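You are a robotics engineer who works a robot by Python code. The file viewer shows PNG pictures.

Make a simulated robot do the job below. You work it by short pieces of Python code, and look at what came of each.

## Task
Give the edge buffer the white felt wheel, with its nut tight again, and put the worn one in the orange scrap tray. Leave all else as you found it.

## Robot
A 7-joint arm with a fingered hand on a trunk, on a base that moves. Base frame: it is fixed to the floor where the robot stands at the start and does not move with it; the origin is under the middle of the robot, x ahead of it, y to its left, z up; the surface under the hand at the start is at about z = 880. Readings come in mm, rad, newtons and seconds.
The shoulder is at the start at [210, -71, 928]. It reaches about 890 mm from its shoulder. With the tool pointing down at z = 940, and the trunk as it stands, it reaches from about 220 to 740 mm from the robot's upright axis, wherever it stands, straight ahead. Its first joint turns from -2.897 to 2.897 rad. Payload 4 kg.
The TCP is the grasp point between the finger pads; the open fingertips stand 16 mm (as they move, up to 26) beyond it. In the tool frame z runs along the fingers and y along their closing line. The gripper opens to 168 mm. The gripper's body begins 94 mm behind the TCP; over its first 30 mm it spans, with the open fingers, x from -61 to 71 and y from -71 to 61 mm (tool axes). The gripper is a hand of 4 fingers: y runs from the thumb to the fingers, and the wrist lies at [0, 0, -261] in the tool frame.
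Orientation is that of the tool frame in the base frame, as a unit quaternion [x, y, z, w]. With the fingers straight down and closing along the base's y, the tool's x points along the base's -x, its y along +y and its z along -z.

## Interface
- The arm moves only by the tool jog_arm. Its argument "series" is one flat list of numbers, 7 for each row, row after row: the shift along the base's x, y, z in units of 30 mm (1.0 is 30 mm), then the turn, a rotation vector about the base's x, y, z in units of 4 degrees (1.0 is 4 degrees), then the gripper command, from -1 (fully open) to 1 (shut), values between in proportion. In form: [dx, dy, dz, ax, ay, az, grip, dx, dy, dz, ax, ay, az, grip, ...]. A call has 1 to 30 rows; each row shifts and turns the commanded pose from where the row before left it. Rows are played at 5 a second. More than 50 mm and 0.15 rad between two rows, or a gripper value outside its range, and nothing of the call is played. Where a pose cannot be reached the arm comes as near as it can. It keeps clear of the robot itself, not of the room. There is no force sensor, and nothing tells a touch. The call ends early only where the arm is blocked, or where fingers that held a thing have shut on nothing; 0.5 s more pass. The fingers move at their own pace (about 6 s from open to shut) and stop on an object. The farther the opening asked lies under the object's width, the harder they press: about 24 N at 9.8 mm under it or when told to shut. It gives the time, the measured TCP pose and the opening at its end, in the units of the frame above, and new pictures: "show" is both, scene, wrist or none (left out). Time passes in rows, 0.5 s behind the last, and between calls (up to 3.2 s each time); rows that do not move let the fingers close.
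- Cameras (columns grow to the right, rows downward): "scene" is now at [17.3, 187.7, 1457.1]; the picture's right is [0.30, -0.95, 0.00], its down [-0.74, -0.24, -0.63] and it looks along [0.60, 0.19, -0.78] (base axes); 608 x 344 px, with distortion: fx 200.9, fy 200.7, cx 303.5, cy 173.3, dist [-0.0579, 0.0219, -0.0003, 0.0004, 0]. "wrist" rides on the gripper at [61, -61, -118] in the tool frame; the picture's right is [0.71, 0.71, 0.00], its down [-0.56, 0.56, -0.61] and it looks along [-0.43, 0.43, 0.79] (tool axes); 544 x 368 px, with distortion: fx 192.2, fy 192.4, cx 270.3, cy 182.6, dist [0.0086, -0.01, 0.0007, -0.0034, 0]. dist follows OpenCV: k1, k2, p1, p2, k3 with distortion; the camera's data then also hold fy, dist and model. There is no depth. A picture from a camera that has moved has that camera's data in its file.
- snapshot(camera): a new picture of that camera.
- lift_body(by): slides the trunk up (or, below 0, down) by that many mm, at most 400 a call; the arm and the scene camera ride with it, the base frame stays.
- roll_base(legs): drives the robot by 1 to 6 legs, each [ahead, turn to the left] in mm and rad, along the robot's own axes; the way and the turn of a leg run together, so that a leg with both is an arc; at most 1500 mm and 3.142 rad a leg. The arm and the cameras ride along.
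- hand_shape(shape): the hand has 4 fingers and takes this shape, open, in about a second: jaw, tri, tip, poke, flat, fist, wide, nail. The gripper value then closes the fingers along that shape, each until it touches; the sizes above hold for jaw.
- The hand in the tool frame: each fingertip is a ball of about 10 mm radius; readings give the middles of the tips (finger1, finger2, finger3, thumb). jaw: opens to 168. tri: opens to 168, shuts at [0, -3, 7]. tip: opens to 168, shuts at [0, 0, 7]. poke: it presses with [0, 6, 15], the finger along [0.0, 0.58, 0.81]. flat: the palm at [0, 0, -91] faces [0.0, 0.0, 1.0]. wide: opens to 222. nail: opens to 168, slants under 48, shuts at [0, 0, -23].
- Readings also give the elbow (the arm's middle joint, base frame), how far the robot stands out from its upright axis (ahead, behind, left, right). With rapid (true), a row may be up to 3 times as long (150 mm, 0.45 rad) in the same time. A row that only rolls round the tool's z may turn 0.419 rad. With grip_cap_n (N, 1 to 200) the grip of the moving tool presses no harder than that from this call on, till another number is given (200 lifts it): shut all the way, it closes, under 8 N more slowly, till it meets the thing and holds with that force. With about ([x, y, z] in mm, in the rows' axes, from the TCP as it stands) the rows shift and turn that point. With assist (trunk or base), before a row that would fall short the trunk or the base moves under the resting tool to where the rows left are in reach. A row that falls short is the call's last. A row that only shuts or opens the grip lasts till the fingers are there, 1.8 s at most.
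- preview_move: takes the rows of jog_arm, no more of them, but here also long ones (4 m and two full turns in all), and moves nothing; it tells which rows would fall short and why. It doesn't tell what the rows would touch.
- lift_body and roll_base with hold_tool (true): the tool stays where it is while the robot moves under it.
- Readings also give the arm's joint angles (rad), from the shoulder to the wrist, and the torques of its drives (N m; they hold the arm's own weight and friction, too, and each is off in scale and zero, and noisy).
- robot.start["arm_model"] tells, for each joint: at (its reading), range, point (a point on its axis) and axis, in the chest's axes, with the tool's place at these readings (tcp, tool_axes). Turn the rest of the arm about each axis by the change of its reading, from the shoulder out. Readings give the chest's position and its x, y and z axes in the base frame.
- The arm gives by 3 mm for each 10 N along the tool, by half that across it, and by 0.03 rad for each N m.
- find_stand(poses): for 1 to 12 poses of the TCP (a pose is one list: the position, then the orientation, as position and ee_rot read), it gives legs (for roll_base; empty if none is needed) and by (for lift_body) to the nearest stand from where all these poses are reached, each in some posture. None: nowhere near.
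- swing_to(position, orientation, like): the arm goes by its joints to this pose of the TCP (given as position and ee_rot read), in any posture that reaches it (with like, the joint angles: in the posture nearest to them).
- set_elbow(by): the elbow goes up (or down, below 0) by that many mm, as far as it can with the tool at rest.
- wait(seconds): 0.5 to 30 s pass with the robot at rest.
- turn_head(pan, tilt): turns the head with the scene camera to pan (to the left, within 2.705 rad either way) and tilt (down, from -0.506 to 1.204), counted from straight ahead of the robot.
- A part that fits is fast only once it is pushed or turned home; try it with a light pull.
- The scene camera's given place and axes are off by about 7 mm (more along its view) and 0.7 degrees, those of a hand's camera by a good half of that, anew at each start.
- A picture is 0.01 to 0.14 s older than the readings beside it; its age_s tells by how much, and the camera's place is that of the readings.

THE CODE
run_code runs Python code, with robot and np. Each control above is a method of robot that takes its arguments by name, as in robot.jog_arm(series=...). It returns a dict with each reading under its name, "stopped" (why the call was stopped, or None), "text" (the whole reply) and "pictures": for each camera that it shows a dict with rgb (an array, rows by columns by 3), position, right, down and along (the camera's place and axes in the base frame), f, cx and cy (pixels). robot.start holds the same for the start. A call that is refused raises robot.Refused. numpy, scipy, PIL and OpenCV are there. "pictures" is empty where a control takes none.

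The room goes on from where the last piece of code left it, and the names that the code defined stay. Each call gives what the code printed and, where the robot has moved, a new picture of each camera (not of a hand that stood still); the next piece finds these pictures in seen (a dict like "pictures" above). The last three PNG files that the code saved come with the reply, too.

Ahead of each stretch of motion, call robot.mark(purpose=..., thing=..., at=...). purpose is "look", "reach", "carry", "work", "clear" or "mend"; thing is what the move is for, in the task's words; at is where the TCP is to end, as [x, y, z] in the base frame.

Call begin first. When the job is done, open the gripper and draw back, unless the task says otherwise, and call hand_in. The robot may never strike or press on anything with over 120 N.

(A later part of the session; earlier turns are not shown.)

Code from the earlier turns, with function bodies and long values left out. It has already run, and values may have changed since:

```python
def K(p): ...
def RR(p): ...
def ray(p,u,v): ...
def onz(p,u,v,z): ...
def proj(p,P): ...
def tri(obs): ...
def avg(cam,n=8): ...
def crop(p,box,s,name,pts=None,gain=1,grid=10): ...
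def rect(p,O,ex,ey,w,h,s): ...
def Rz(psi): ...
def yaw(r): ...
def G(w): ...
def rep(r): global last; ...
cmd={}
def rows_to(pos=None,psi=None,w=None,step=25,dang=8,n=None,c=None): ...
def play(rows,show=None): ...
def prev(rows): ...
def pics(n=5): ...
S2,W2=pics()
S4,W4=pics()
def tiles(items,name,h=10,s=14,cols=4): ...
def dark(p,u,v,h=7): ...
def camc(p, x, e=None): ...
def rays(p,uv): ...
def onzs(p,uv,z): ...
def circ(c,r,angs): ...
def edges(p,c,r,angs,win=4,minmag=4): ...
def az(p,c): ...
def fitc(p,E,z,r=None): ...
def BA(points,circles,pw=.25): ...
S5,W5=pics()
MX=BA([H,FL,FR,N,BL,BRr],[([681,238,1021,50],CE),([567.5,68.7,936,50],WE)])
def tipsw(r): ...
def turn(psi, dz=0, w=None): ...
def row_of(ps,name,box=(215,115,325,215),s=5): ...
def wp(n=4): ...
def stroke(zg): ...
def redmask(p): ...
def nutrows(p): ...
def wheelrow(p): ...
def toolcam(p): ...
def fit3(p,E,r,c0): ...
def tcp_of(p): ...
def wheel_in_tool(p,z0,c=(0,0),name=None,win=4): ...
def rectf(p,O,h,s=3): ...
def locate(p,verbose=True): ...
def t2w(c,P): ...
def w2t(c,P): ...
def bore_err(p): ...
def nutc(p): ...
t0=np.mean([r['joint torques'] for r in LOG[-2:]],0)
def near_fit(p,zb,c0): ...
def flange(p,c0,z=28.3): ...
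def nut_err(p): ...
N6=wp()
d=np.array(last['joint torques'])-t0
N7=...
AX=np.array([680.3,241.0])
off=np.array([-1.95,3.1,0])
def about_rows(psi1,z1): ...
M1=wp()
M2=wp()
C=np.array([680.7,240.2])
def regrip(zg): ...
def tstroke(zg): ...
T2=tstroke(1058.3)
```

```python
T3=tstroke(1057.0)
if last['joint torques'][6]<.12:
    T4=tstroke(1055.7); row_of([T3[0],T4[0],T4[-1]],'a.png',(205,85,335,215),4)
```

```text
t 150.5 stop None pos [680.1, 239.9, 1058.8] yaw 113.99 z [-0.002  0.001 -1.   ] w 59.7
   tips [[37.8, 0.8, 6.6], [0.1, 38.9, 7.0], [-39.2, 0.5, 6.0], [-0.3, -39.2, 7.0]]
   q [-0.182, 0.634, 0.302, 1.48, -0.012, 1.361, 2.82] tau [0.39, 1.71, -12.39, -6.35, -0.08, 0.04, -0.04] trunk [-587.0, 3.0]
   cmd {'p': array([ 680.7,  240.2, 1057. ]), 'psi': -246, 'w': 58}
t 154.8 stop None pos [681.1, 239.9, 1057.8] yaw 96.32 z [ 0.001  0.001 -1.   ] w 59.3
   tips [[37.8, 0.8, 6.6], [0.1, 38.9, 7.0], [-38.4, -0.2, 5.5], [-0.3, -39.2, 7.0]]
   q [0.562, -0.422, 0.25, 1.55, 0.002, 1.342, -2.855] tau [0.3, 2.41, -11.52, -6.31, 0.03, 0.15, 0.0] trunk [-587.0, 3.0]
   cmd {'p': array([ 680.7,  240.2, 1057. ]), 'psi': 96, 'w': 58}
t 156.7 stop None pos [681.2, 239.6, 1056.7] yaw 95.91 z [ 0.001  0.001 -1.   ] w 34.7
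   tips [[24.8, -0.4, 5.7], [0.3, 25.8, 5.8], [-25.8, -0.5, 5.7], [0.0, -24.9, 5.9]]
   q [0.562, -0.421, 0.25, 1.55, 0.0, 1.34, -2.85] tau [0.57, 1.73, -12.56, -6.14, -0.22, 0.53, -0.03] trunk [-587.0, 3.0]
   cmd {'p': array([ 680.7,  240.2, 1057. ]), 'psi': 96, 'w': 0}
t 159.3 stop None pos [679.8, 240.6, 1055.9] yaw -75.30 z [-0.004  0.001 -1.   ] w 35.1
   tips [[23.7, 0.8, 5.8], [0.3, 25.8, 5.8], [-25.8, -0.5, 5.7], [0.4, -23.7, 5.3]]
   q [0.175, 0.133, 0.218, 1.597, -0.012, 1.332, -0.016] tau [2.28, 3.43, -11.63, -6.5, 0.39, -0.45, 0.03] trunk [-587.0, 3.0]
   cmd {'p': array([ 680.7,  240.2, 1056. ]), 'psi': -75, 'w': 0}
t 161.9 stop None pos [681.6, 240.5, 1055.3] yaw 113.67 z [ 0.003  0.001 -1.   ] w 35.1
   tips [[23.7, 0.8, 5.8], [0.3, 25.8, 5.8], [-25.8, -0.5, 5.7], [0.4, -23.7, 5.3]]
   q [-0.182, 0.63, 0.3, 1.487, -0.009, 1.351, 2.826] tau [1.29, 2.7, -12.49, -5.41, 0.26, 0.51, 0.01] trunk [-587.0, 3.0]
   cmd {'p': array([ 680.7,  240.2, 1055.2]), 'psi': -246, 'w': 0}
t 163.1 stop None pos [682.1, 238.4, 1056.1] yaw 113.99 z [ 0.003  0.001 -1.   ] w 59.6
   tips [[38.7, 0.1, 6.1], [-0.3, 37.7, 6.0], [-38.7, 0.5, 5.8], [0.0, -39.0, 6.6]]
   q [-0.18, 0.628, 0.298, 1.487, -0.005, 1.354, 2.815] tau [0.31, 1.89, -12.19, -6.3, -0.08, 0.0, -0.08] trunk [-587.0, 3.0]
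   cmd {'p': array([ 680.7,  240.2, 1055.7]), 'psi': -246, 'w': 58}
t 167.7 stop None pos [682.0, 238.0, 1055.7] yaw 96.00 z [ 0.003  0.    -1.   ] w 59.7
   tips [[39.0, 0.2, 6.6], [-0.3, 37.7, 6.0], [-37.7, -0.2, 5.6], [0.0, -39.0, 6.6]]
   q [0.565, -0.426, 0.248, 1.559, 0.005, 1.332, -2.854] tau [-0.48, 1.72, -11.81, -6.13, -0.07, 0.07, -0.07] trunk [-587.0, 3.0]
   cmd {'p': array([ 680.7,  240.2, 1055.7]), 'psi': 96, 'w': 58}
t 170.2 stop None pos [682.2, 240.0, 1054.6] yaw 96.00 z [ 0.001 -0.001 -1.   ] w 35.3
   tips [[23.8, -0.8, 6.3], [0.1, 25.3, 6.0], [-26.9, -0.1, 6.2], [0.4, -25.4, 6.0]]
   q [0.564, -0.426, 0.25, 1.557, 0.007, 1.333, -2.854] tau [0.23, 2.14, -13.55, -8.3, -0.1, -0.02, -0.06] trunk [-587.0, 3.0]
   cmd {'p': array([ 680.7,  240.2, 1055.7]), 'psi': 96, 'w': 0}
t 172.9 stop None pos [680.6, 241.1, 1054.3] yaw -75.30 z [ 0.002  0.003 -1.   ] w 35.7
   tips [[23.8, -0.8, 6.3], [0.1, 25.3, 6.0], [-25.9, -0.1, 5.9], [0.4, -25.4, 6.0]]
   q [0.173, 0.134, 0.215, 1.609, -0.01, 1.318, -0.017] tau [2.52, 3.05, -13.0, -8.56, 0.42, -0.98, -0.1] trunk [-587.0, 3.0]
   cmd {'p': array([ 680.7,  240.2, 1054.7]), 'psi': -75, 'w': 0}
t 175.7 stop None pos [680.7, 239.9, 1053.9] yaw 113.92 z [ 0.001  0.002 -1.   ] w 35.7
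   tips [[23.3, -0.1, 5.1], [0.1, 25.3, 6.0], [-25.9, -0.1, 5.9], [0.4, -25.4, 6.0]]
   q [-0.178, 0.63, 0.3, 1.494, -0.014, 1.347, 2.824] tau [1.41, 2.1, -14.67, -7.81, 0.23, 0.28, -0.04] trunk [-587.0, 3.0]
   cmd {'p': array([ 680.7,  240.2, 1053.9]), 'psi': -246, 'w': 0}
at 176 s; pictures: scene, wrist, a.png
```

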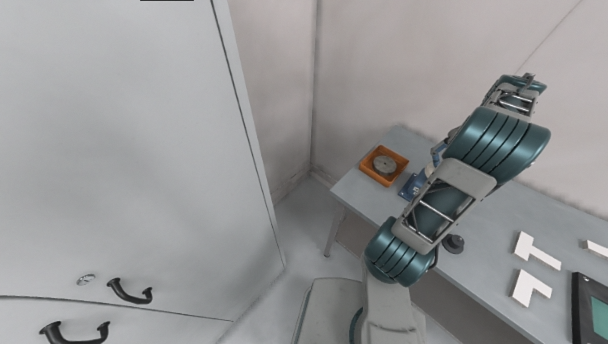

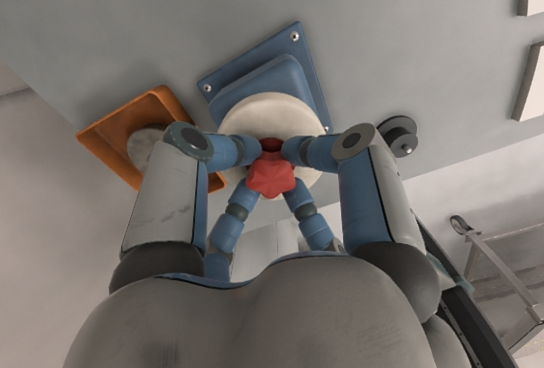

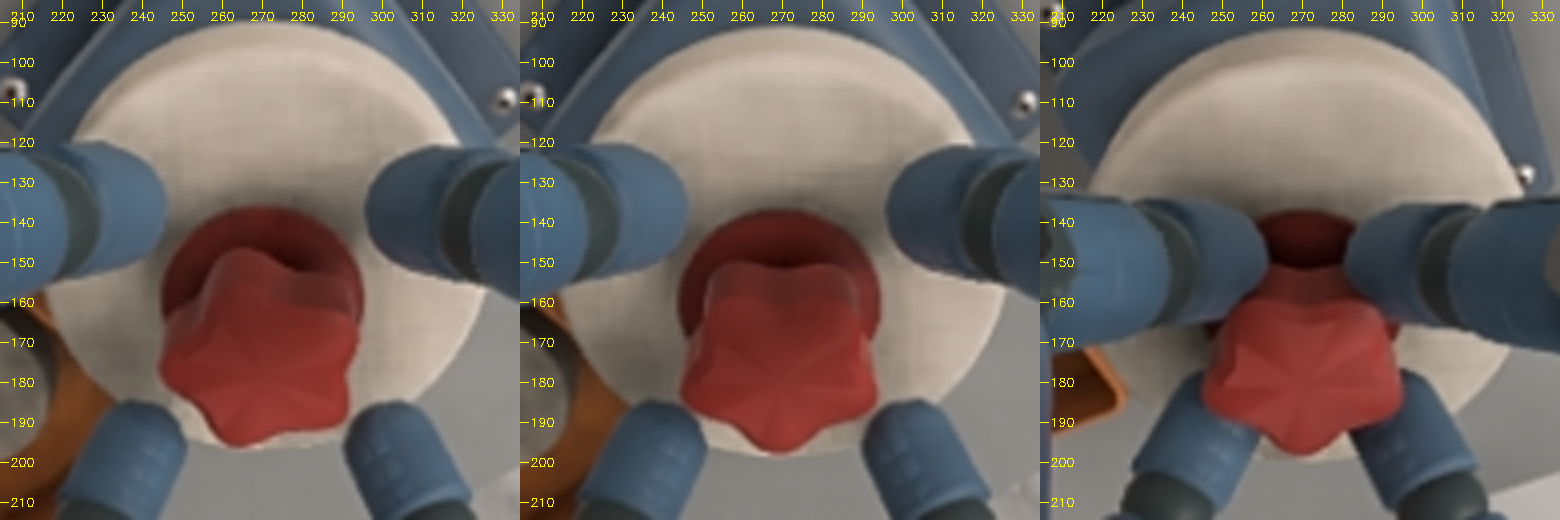

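```python
F=[regrip(1054.0)]
play(turn(24,-.6)); F.append(wp())
while last['joint torques'][6]<.1 and cmd['psi']>-215:
    play(turn(cmd['psi']-24))
F.append(wp()); row_of(F,'a.png',(205,85,335,215),4)
```

```text
t 177.6 stop None pos [681.2, 238.4, 1054.1] yaw 114.08 z [ 0.001  0.002 -1.   ] w 59.4
   tips [[37.7, 0.3, 6.0], [0.1, 38.4, 5.3], [-39.1, 0.3, 6.8], [-0.3, -37.8, 5.6]]
   q [-0.178, 0.627, 0.302, 1.491, -0.014, 1.351, 2.824] tau [0.14, 1.87, -12.74, -6.09, -0.05, -0.03, -0.09] trunk [-587.0, 3.0]
   cmd {'p': array([ 680.7,  240.2, 1054. ]), 'psi': -246, 'w': 58}
t 181.9 stop None pos [680.9, 238.0, 1053.8] yaw 96.49 z [ 0.  0. -1.] w 59.4
   tips [[37.7, 0.3, 6.0], [0.1, 38.4, 5.3], [-39.1, 0.3, 6.8], [-0.3, -37.8, 5.6]]
   q [0.567, -0.426, 0.255, 1.553, -0.003, 1.333, -2.854] tau [-0.12, 2.27, -11.79, -6.4, -0.17, 0.16, 0.02] trunk [-587.0, 3.0]
   cmd {'p': array([ 680.7,  240.2, 1054. ]), 'psi': 96, 'w': 58}
t 183.7 stop None pos [682.6, 238.7, 1053.1] yaw 95.92 z [-0.004 -0.002 -1.   ] w 34.3
   tips [[23.8, -0.1, 5.9], [-0.7, 26.1, 6.3], [-24.7, 0.8, 5.9], [-0.7, -24.1, 6.3]]
   q [0.565, -0.424, 0.257, 1.553, -0.005, 1.333, -2.847] tau [0.12, 1.82, -12.02, -6.66, -0.14, 0.19, -0.06] trunk [-587.0, 3.0]
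   cmd {'p': array([ 680.7,  240.2, 1054. ]), 'psi': 96, 'w': 0}
t 185.1 stop None pos [679.5, 238.9, 1053.7] yaw 23.77 z [-0.007  0.003 -1.   ] w 34.3
   tips [[23.8, -0.1, 5.9], [-0.7, 26.1, 6.3], [-24.7, 0.8, 5.9], [-0.7, -24.1, 6.3]]
   q [0.408, -0.201, 0.223, 1.6, -0.01, 1.323, -1.646] tau [-0.1, 1.93, -12.38, -8.39, -0.05, -0.87, 0.04] trunk [-587.0, 3.0]
   cmd {'p': array([ 680.7,  240.2, 1053.4]), 'psi': 24, 'w': 0}
t 186.0 stop None pos [679.1, 239.3, 1053.7] yaw -0.23 z [-0.006  0.    -1.   ] w 34.3
   tips [[23.8, -0.1, 5.9], [-0.7, 26.1, 6.3], [-24.7, 0.8, 5.9], [-0.7, -24.1, 6.3]]
   q [0.353, -0.12, 0.218, 1.607, -0.009, 1.323, -1.251] tau [1.33, 2.22, -12.39, -8.56, 0.14, -1.15, -0.01] trunk [-587.0, 3.0]
   cmd {'p': array([ 680.7,  240.2, 1053.4]), 'psi': 0, 'w': 0}
t 187.1 stop None pos [680.2, 238.9, 1052.0] yaw -24.24 z [-0.002 -0.002 -1.   ] w 34.3
   tips [[23.8, -0.1, 5.9], [-0.7, 26.1, 6.3], [-24.7, 0.8, 5.9], [-0.7, -24.1, 6.3]]
   q [0.293, -0.044, 0.213, 1.614, 0.0, 1.318, -0.862] tau [1.55, 2.93, -12.21, -8.72, 0.18, -1.31, -0.01] trunk [-587.0, 3.0]
   cmd {'p': array([ 680.7,  240.2, 1053.4]), 'psi': -24, 'w': 0}
t 188.1 stop None pos [679.5, 240.0, 1053.7] yaw -48.16 z [-0.005 -0.002 -1.   ] w 33.8
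   tips [[23.8, -0.1, 5.9], [0.8, 25.0, 6.0], [-24.7, 0.8, 5.9], [0.3, -24.8, 6.0]]
   q [0.237, 0.038, 0.215, 1.613, -0.002, 1.319, -0.469] tau [2.76, 2.99, -11.96, -8.67, 0.53, -1.46, -0.01] trunk [-587.0, 3.0]
   cmd {'p': array([ 680.7,  240.2, 1053.4]), 'psi': -48, 'w': 0}
t 189.1 stop None pos [679.0, 241.9, 1053.8] yaw -72.02 z [-0.01  -0.003 -1.   ] w 33.8
   tips [[23.8, -0.1, 5.9], [0.8, 25.0, 6.0], [-24.7, 0.8, 5.9], [0.3, -24.8, 6.0]]
   q [0.18, 0.119, 0.222, 1.602, -0.002, 1.326, -0.075] tau [2.18, 2.97, -12.76, -7.73, 0.29, -0.87, -0.01] trunk [-587.0, 3.0]
   cmd {'p': array([ 680.7,  240.2, 1053.4]), 'psi': -72, 'w': 0}
t 190.0 stop None pos [679.3, 242.2, 1053.7] yaw -96.00 z [-0.004  0.002 -1.   ] w 34.3
   tips [[23.8, -0.1, 5.9], [0.8, 25.0, 6.0], [-24.7, 0.8, 5.9], [0.3, -24.8, 6.0]]
   q [0.126, 0.201, 0.223, 1.6, -0.012, 1.321, 0.326] tau [2.93, 3.16, -12.98, -7.08, 0.57, -0.32, 0.1] trunk [-587.0, 3.0]
   cmd {'p': array([ 680.7,  240.2, 1053.4]), 'psi': -96, 'w': 0}
at 190 s; pictures: scene, wrist, a.png
```

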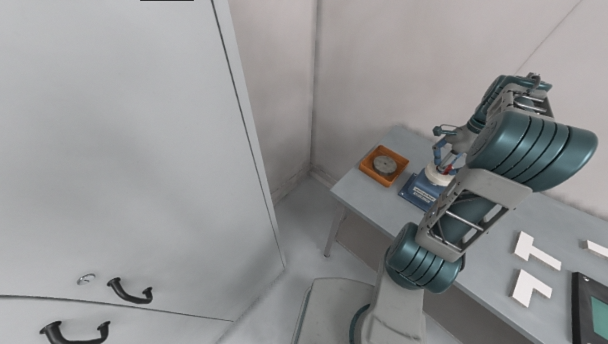

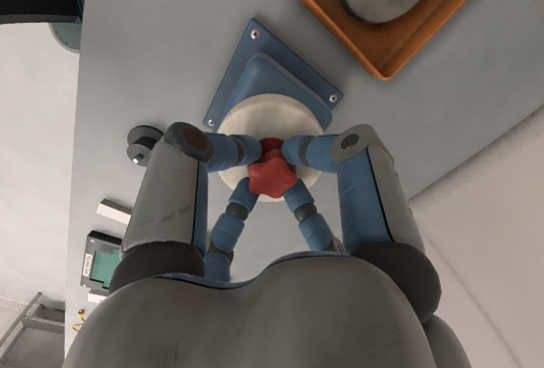

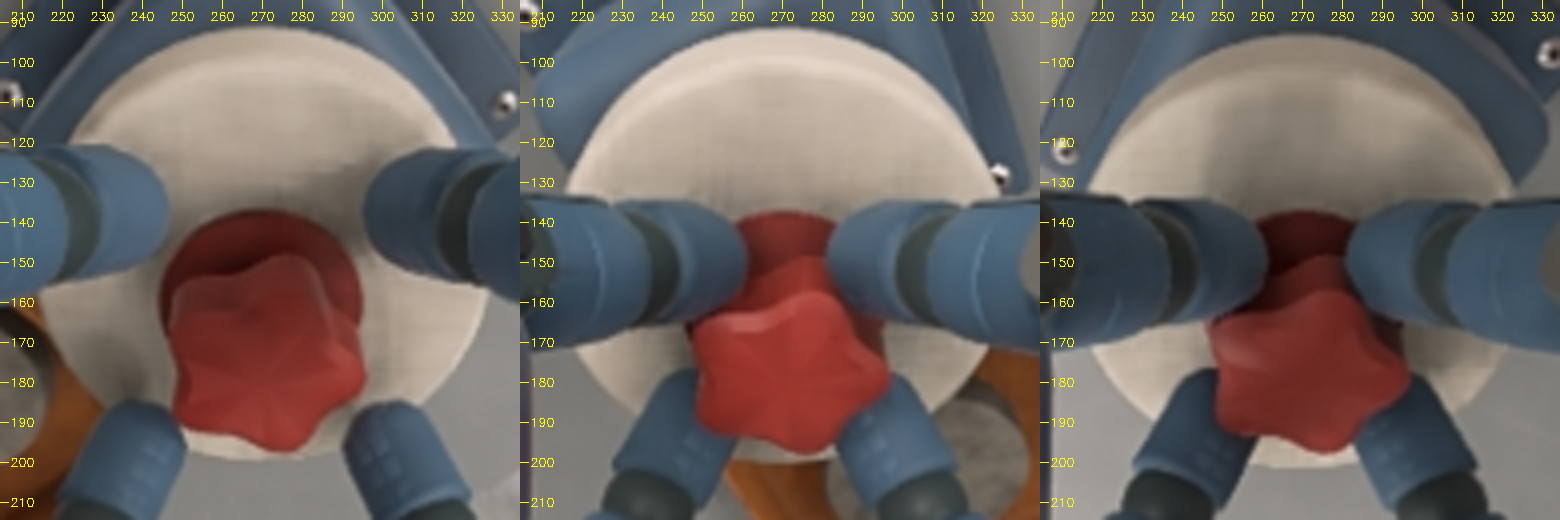

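```python
G2=[]
for k in range(6):
    play(turn(cmd['psi']-10)); G2.append(wp())
    if last['joint torques'][6]>.45: break
row_of([F[-1]]+G2[-2:],'a.png',(205,85,335,215),4)
```

```text
t 190.8 stop None pos [681.1, 242.2, 1053.7] yaw -105.53 z [-0.005  0.004 -1.   ] w 33.8
   tips [[23.8, -0.1, 5.9], [0.8, 25.0, 6.0], [-24.7, 0.8, 5.9], [0.3, -24.8, 6.0]]
   q [0.105, 0.234, 0.227, 1.595, -0.019, 1.323, 0.489] tau [2.93, 3.27, -12.58, -7.2, 0.61, -0.18, 0.21] trunk [-587.0, 3.0]
   cmd {'p': array([ 680.7,  240.2, 1053.4]), 'psi': -106, 'w': 0}
t 191.5 stop None pos [681.3, 242.3, 1053.6] yaw -115.42 z [-0.002 -0.001 -1.   ] w 33.8
   tips [[23.8, -0.1, 5.9], [0.8, 25.0, 6.0], [-24.7, 0.8, 5.9], [0.3, -24.8, 6.0]]
   q [0.08, 0.264, 0.23, 1.592, -0.009, 1.321, 0.646] tau [2.9, 3.66, -12.6, -7.49, 0.54, -0.19, 0.3] trunk [-587.0, 3.0]
   cmd {'p': array([ 680.7,  240.2, 1053.4]), 'psi': -116, 'w': 0}
t 192.3 stop None pos [681.7, 243.0, 1052.8] yaw -124.56 z [-0.005  0.002 -1.   ] w 33.8
   tips [[22.6, -0.5, 5.8], [0.8, 25.0, 6.0], [-27.4, -0.5, 7.2], [0.3, -24.8, 6.0]]
   q [0.061, 0.293, 0.239, 1.58, -0.017, 1.326, 0.803] tau [3.36, 3.83, -12.49, -5.96, 1.15, 0.7, 0.69] trunk [-587.0, 3.0]
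   cmd {'p': array([ 680.7,  240.2, 1053.4]), 'psi': -126, 'w': 0}
at 192 s; pictures: scene, wrist, a.png
```

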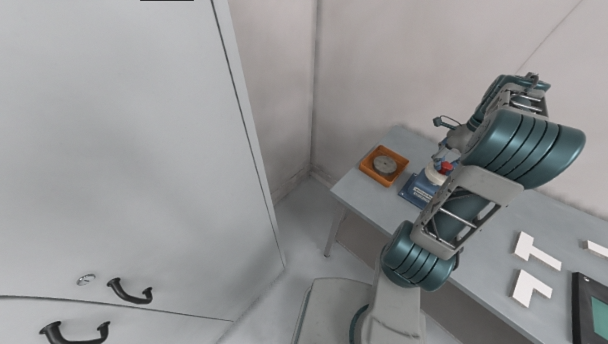

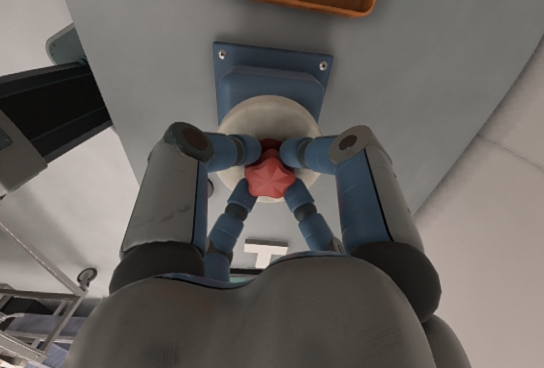

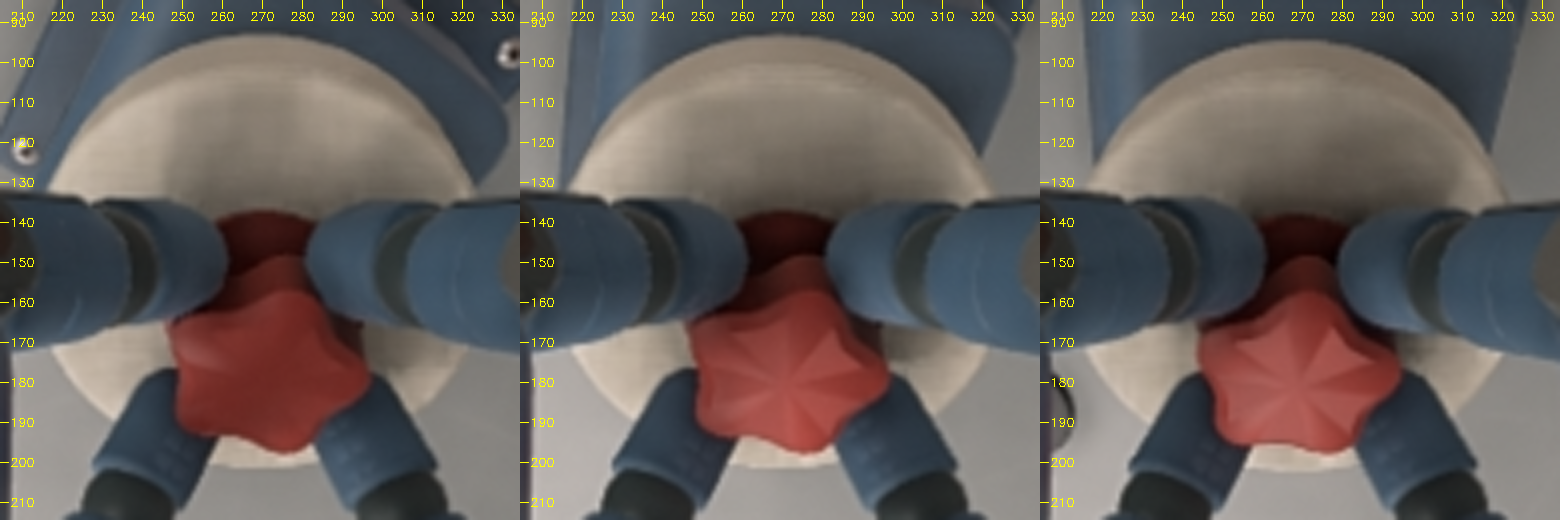

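```python
robot.mark(purpose='clear',thing='nut of the edge buffer',at=[560,180,1135])
play(rows_to(w=80,n=1)); assert last['grip_width']>55
E0=wp()
play(rows_to([680.7,240.2,1100],w=168,step=16)); E1=wp()
play(rows_to([650,228,1124],-115)+rows_to([560,180,1135],-60))
SE,E2=pics(8)
row_of([E0,E1],'a.png',(195,70,345,220),5)
crop(SE,(340,110,608,330),4,'b.png',grid=20); crop(S2,(340,110,608,330),4,'c.png',grid=20)
```

```text
t 193.6 stop None pos [681.4, 240.1, 1053.5] yaw -126.00 z [-0.003  0.001 -1.   ] w 80.7
   tips [[49.8, 0.0, 6.2], [0.8, 48.5, 6.4], [-48.6, -0.5, 7.7], [0.2, -50.1, 6.1]]
   q [0.061, 0.298, 0.236, 1.581, -0.016, 1.326, 0.82] tau [0.47, 1.66, -11.3, -6.24, -0.05, 0.12, -0.07] trunk [-587.0, 3.0]
   cmd {'p': array([ 680.7,  240.2, 1053.4]), 'psi': -126, 'w': 80}
t 194.6 stop None pos [681.6, 239.7, 1101.0] yaw -126.00 z [-0.002  0.004 -1.   ] w 167.2
   tips [[93.1, 0.0, 6.5], [0.1, 93.4, 6.7], [-93.1, 0.5, 7.1], [-0.3, -94.4, 7.0]]
   q [0.077, 0.284, 0.223, 1.433, -0.044, 1.487, 0.845] tau [0.68, 1.73, -10.95, -6.36, -0.18, 0.18, -0.04] trunk [-587.0, 3.0]
   cmd {'p': array([ 680.7,  240.2, 1100. ]), 'psi': -126, 'w': 168}
t 196.9 stop None pos [561.5, 179.8, 1135.9] yaw -59.84 z [ 0.004  0.002 -1.   ] w 167.1
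   tips [[93.1, 0.0, 6.5], [0.4, 94.5, 7.4], [-93.1, 0.5, 7.1], [0.4, -94.3, 6.5]]
   q [0.244, 0.164, -0.291, 1.876, -0.059, 1.553, -0.339] tau [0.24, 2.33, -4.52, -5.69, -0.06, 0.18, -0.02] trunk [-587.0, 3.0]
   cmd {'p': array([ 560.,  180., 1135.]), 'psi': -60, 'w': 168}
at 197 s; pictures: scene, wrist, a.png, b.png, c.png
```

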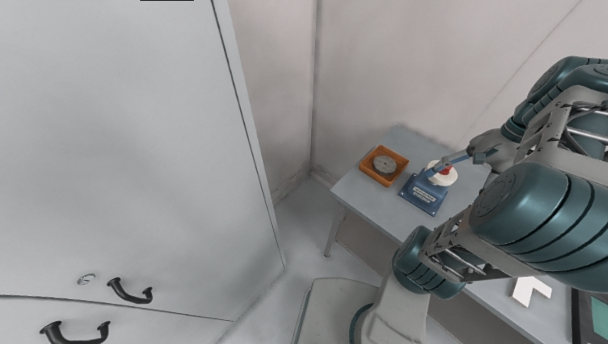

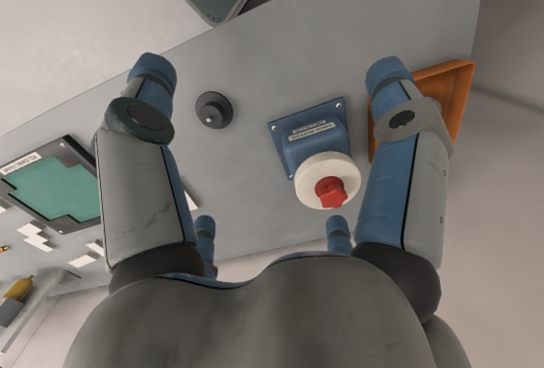

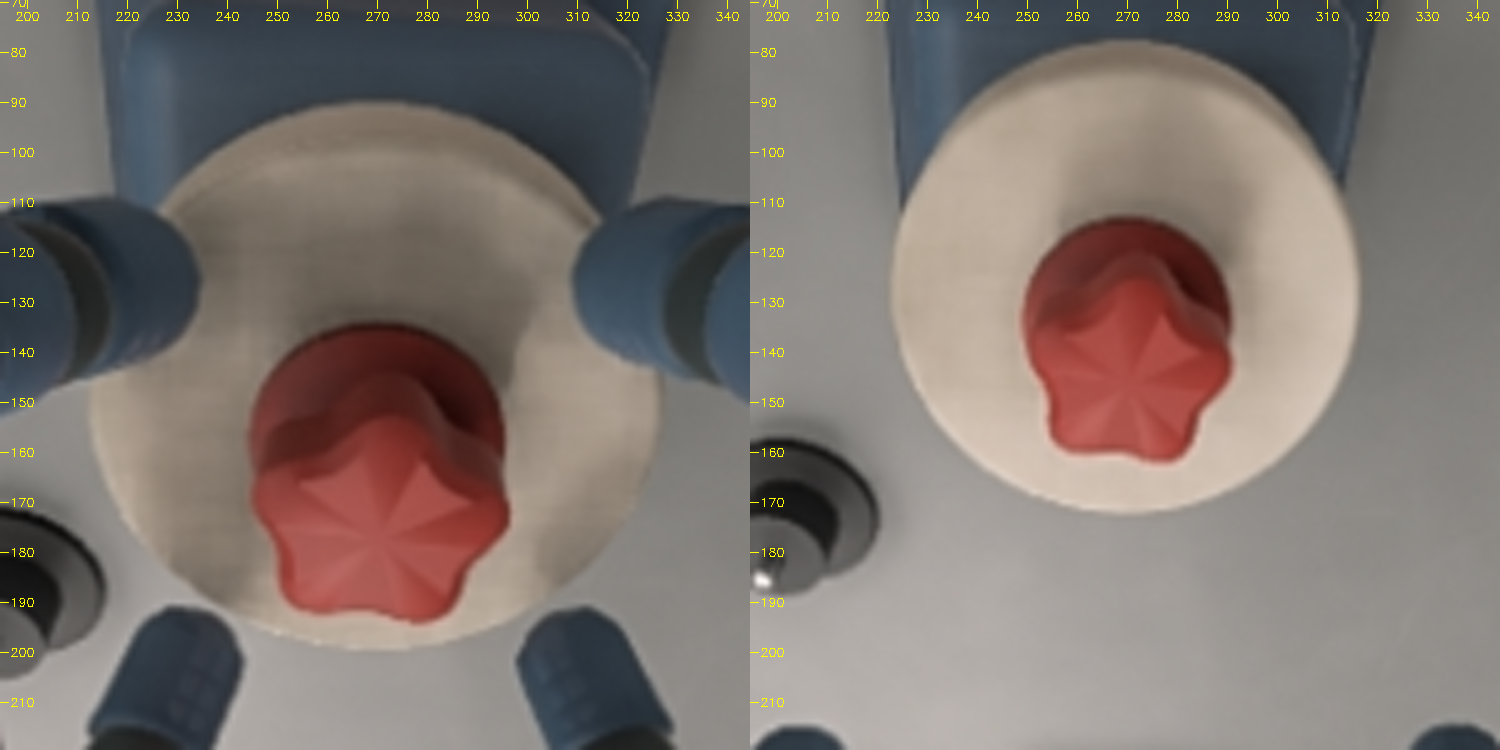

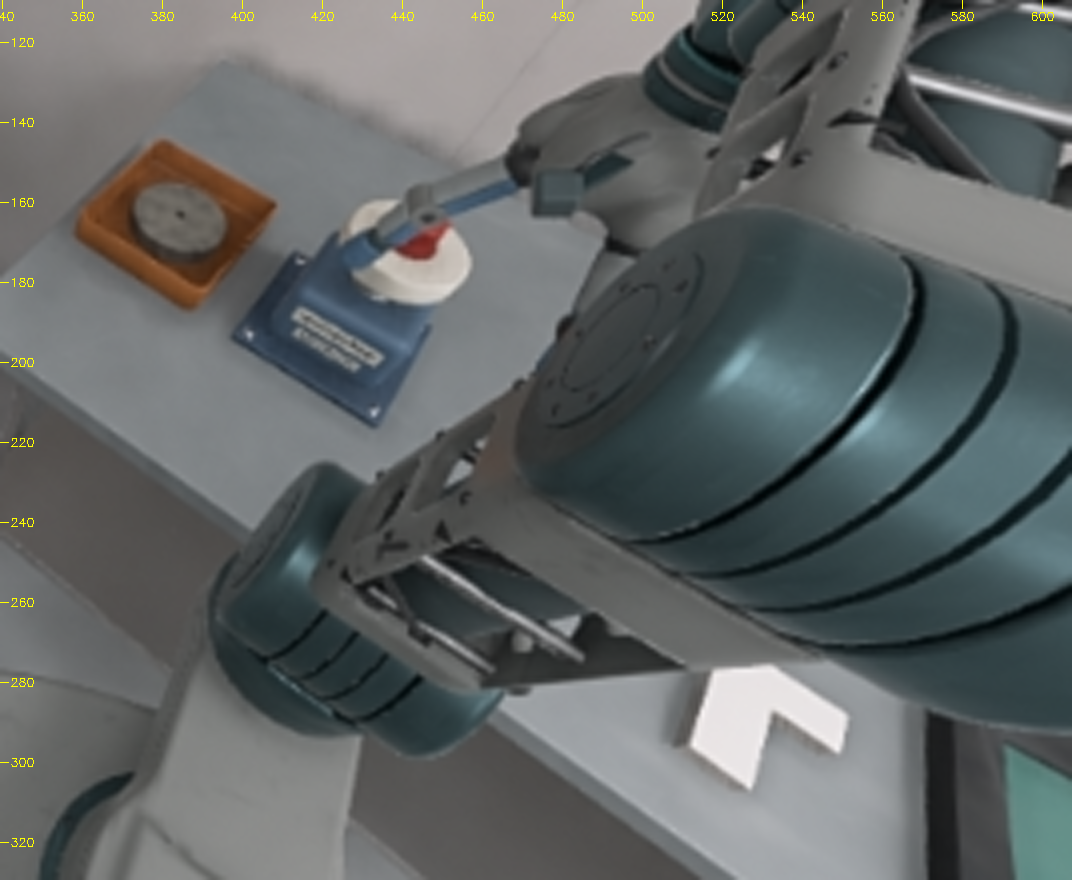

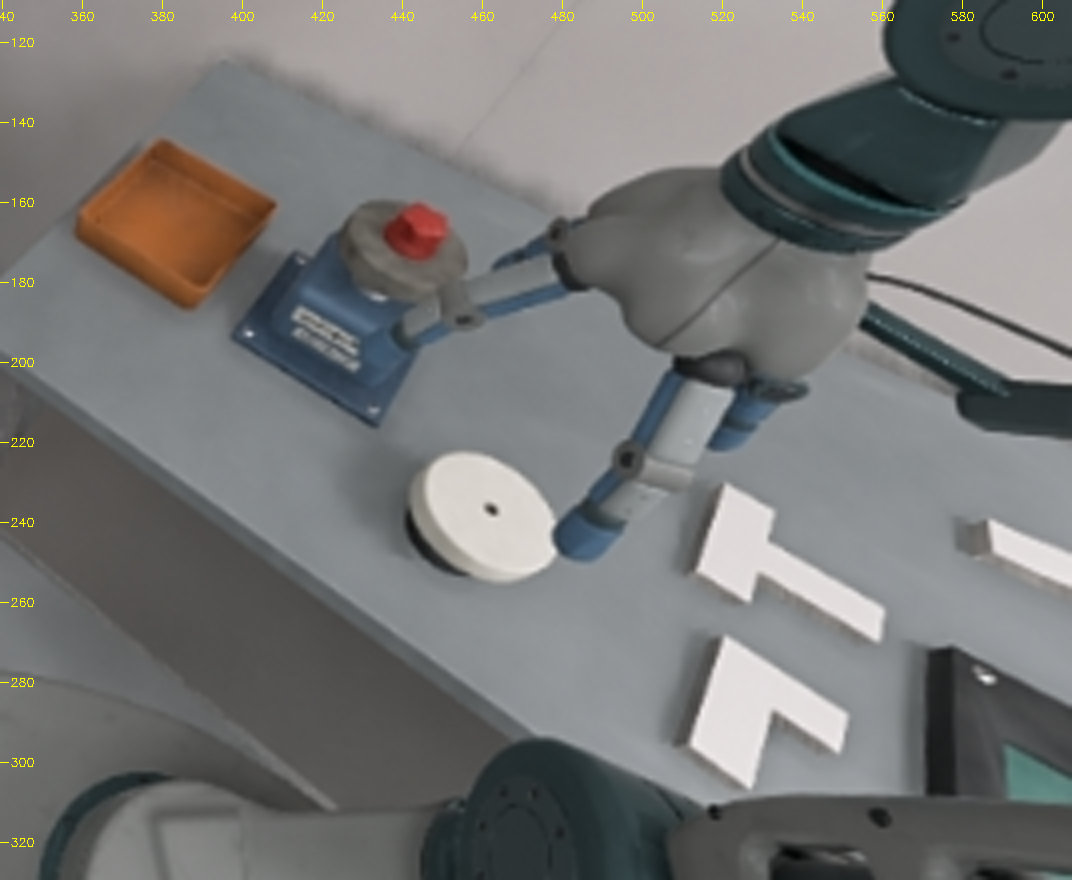

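```python
for nm,p,uv,z0 in (('before',W5,(269.7,183.2),25.5),('before',W4,(266.3,159.6),70),('after',E0,(269.8,177.8),28.5),('after',E1,(269.8,146.3),76)):
    T=toolcam(p); c0=w2t(camc(p,MX),[681.5,240,1026]); x,e=wheel_in_tool(p,c0[2],c0[:2],win=3)
    d=ray(T,*uv); o=T['position']; t=np.dot(x[:2]-o[:2],d[:2])/np.dot(d[:2],d[:2]); print(nm,'wheel top z %.1f'%(p['r']['position'][2]-x[2]),'nut top over wheel %.1f'%(x[2]-(o+t*d)[2]))
crop(E2,(280,130,380,220),9,'a.png')
```

```text
before wheel top z 1023.3 nut top over wheel 30.6
before wheel top z 1025.3 nut top over wheel 31.8
after wheel top z 1023.0 nut top over wheel 28.8
after wheel top z 1022.9 nut top over wheel 27.8
at 197 s; pictures: a.png
```

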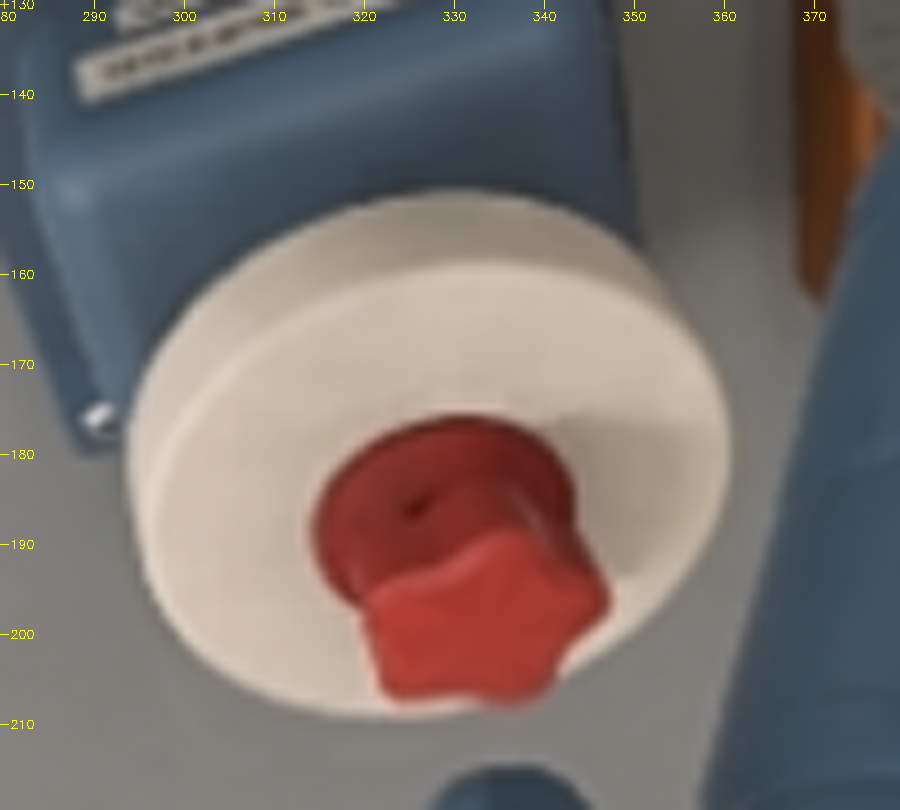

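Request:
hand_in()

```text
Handed in.
```

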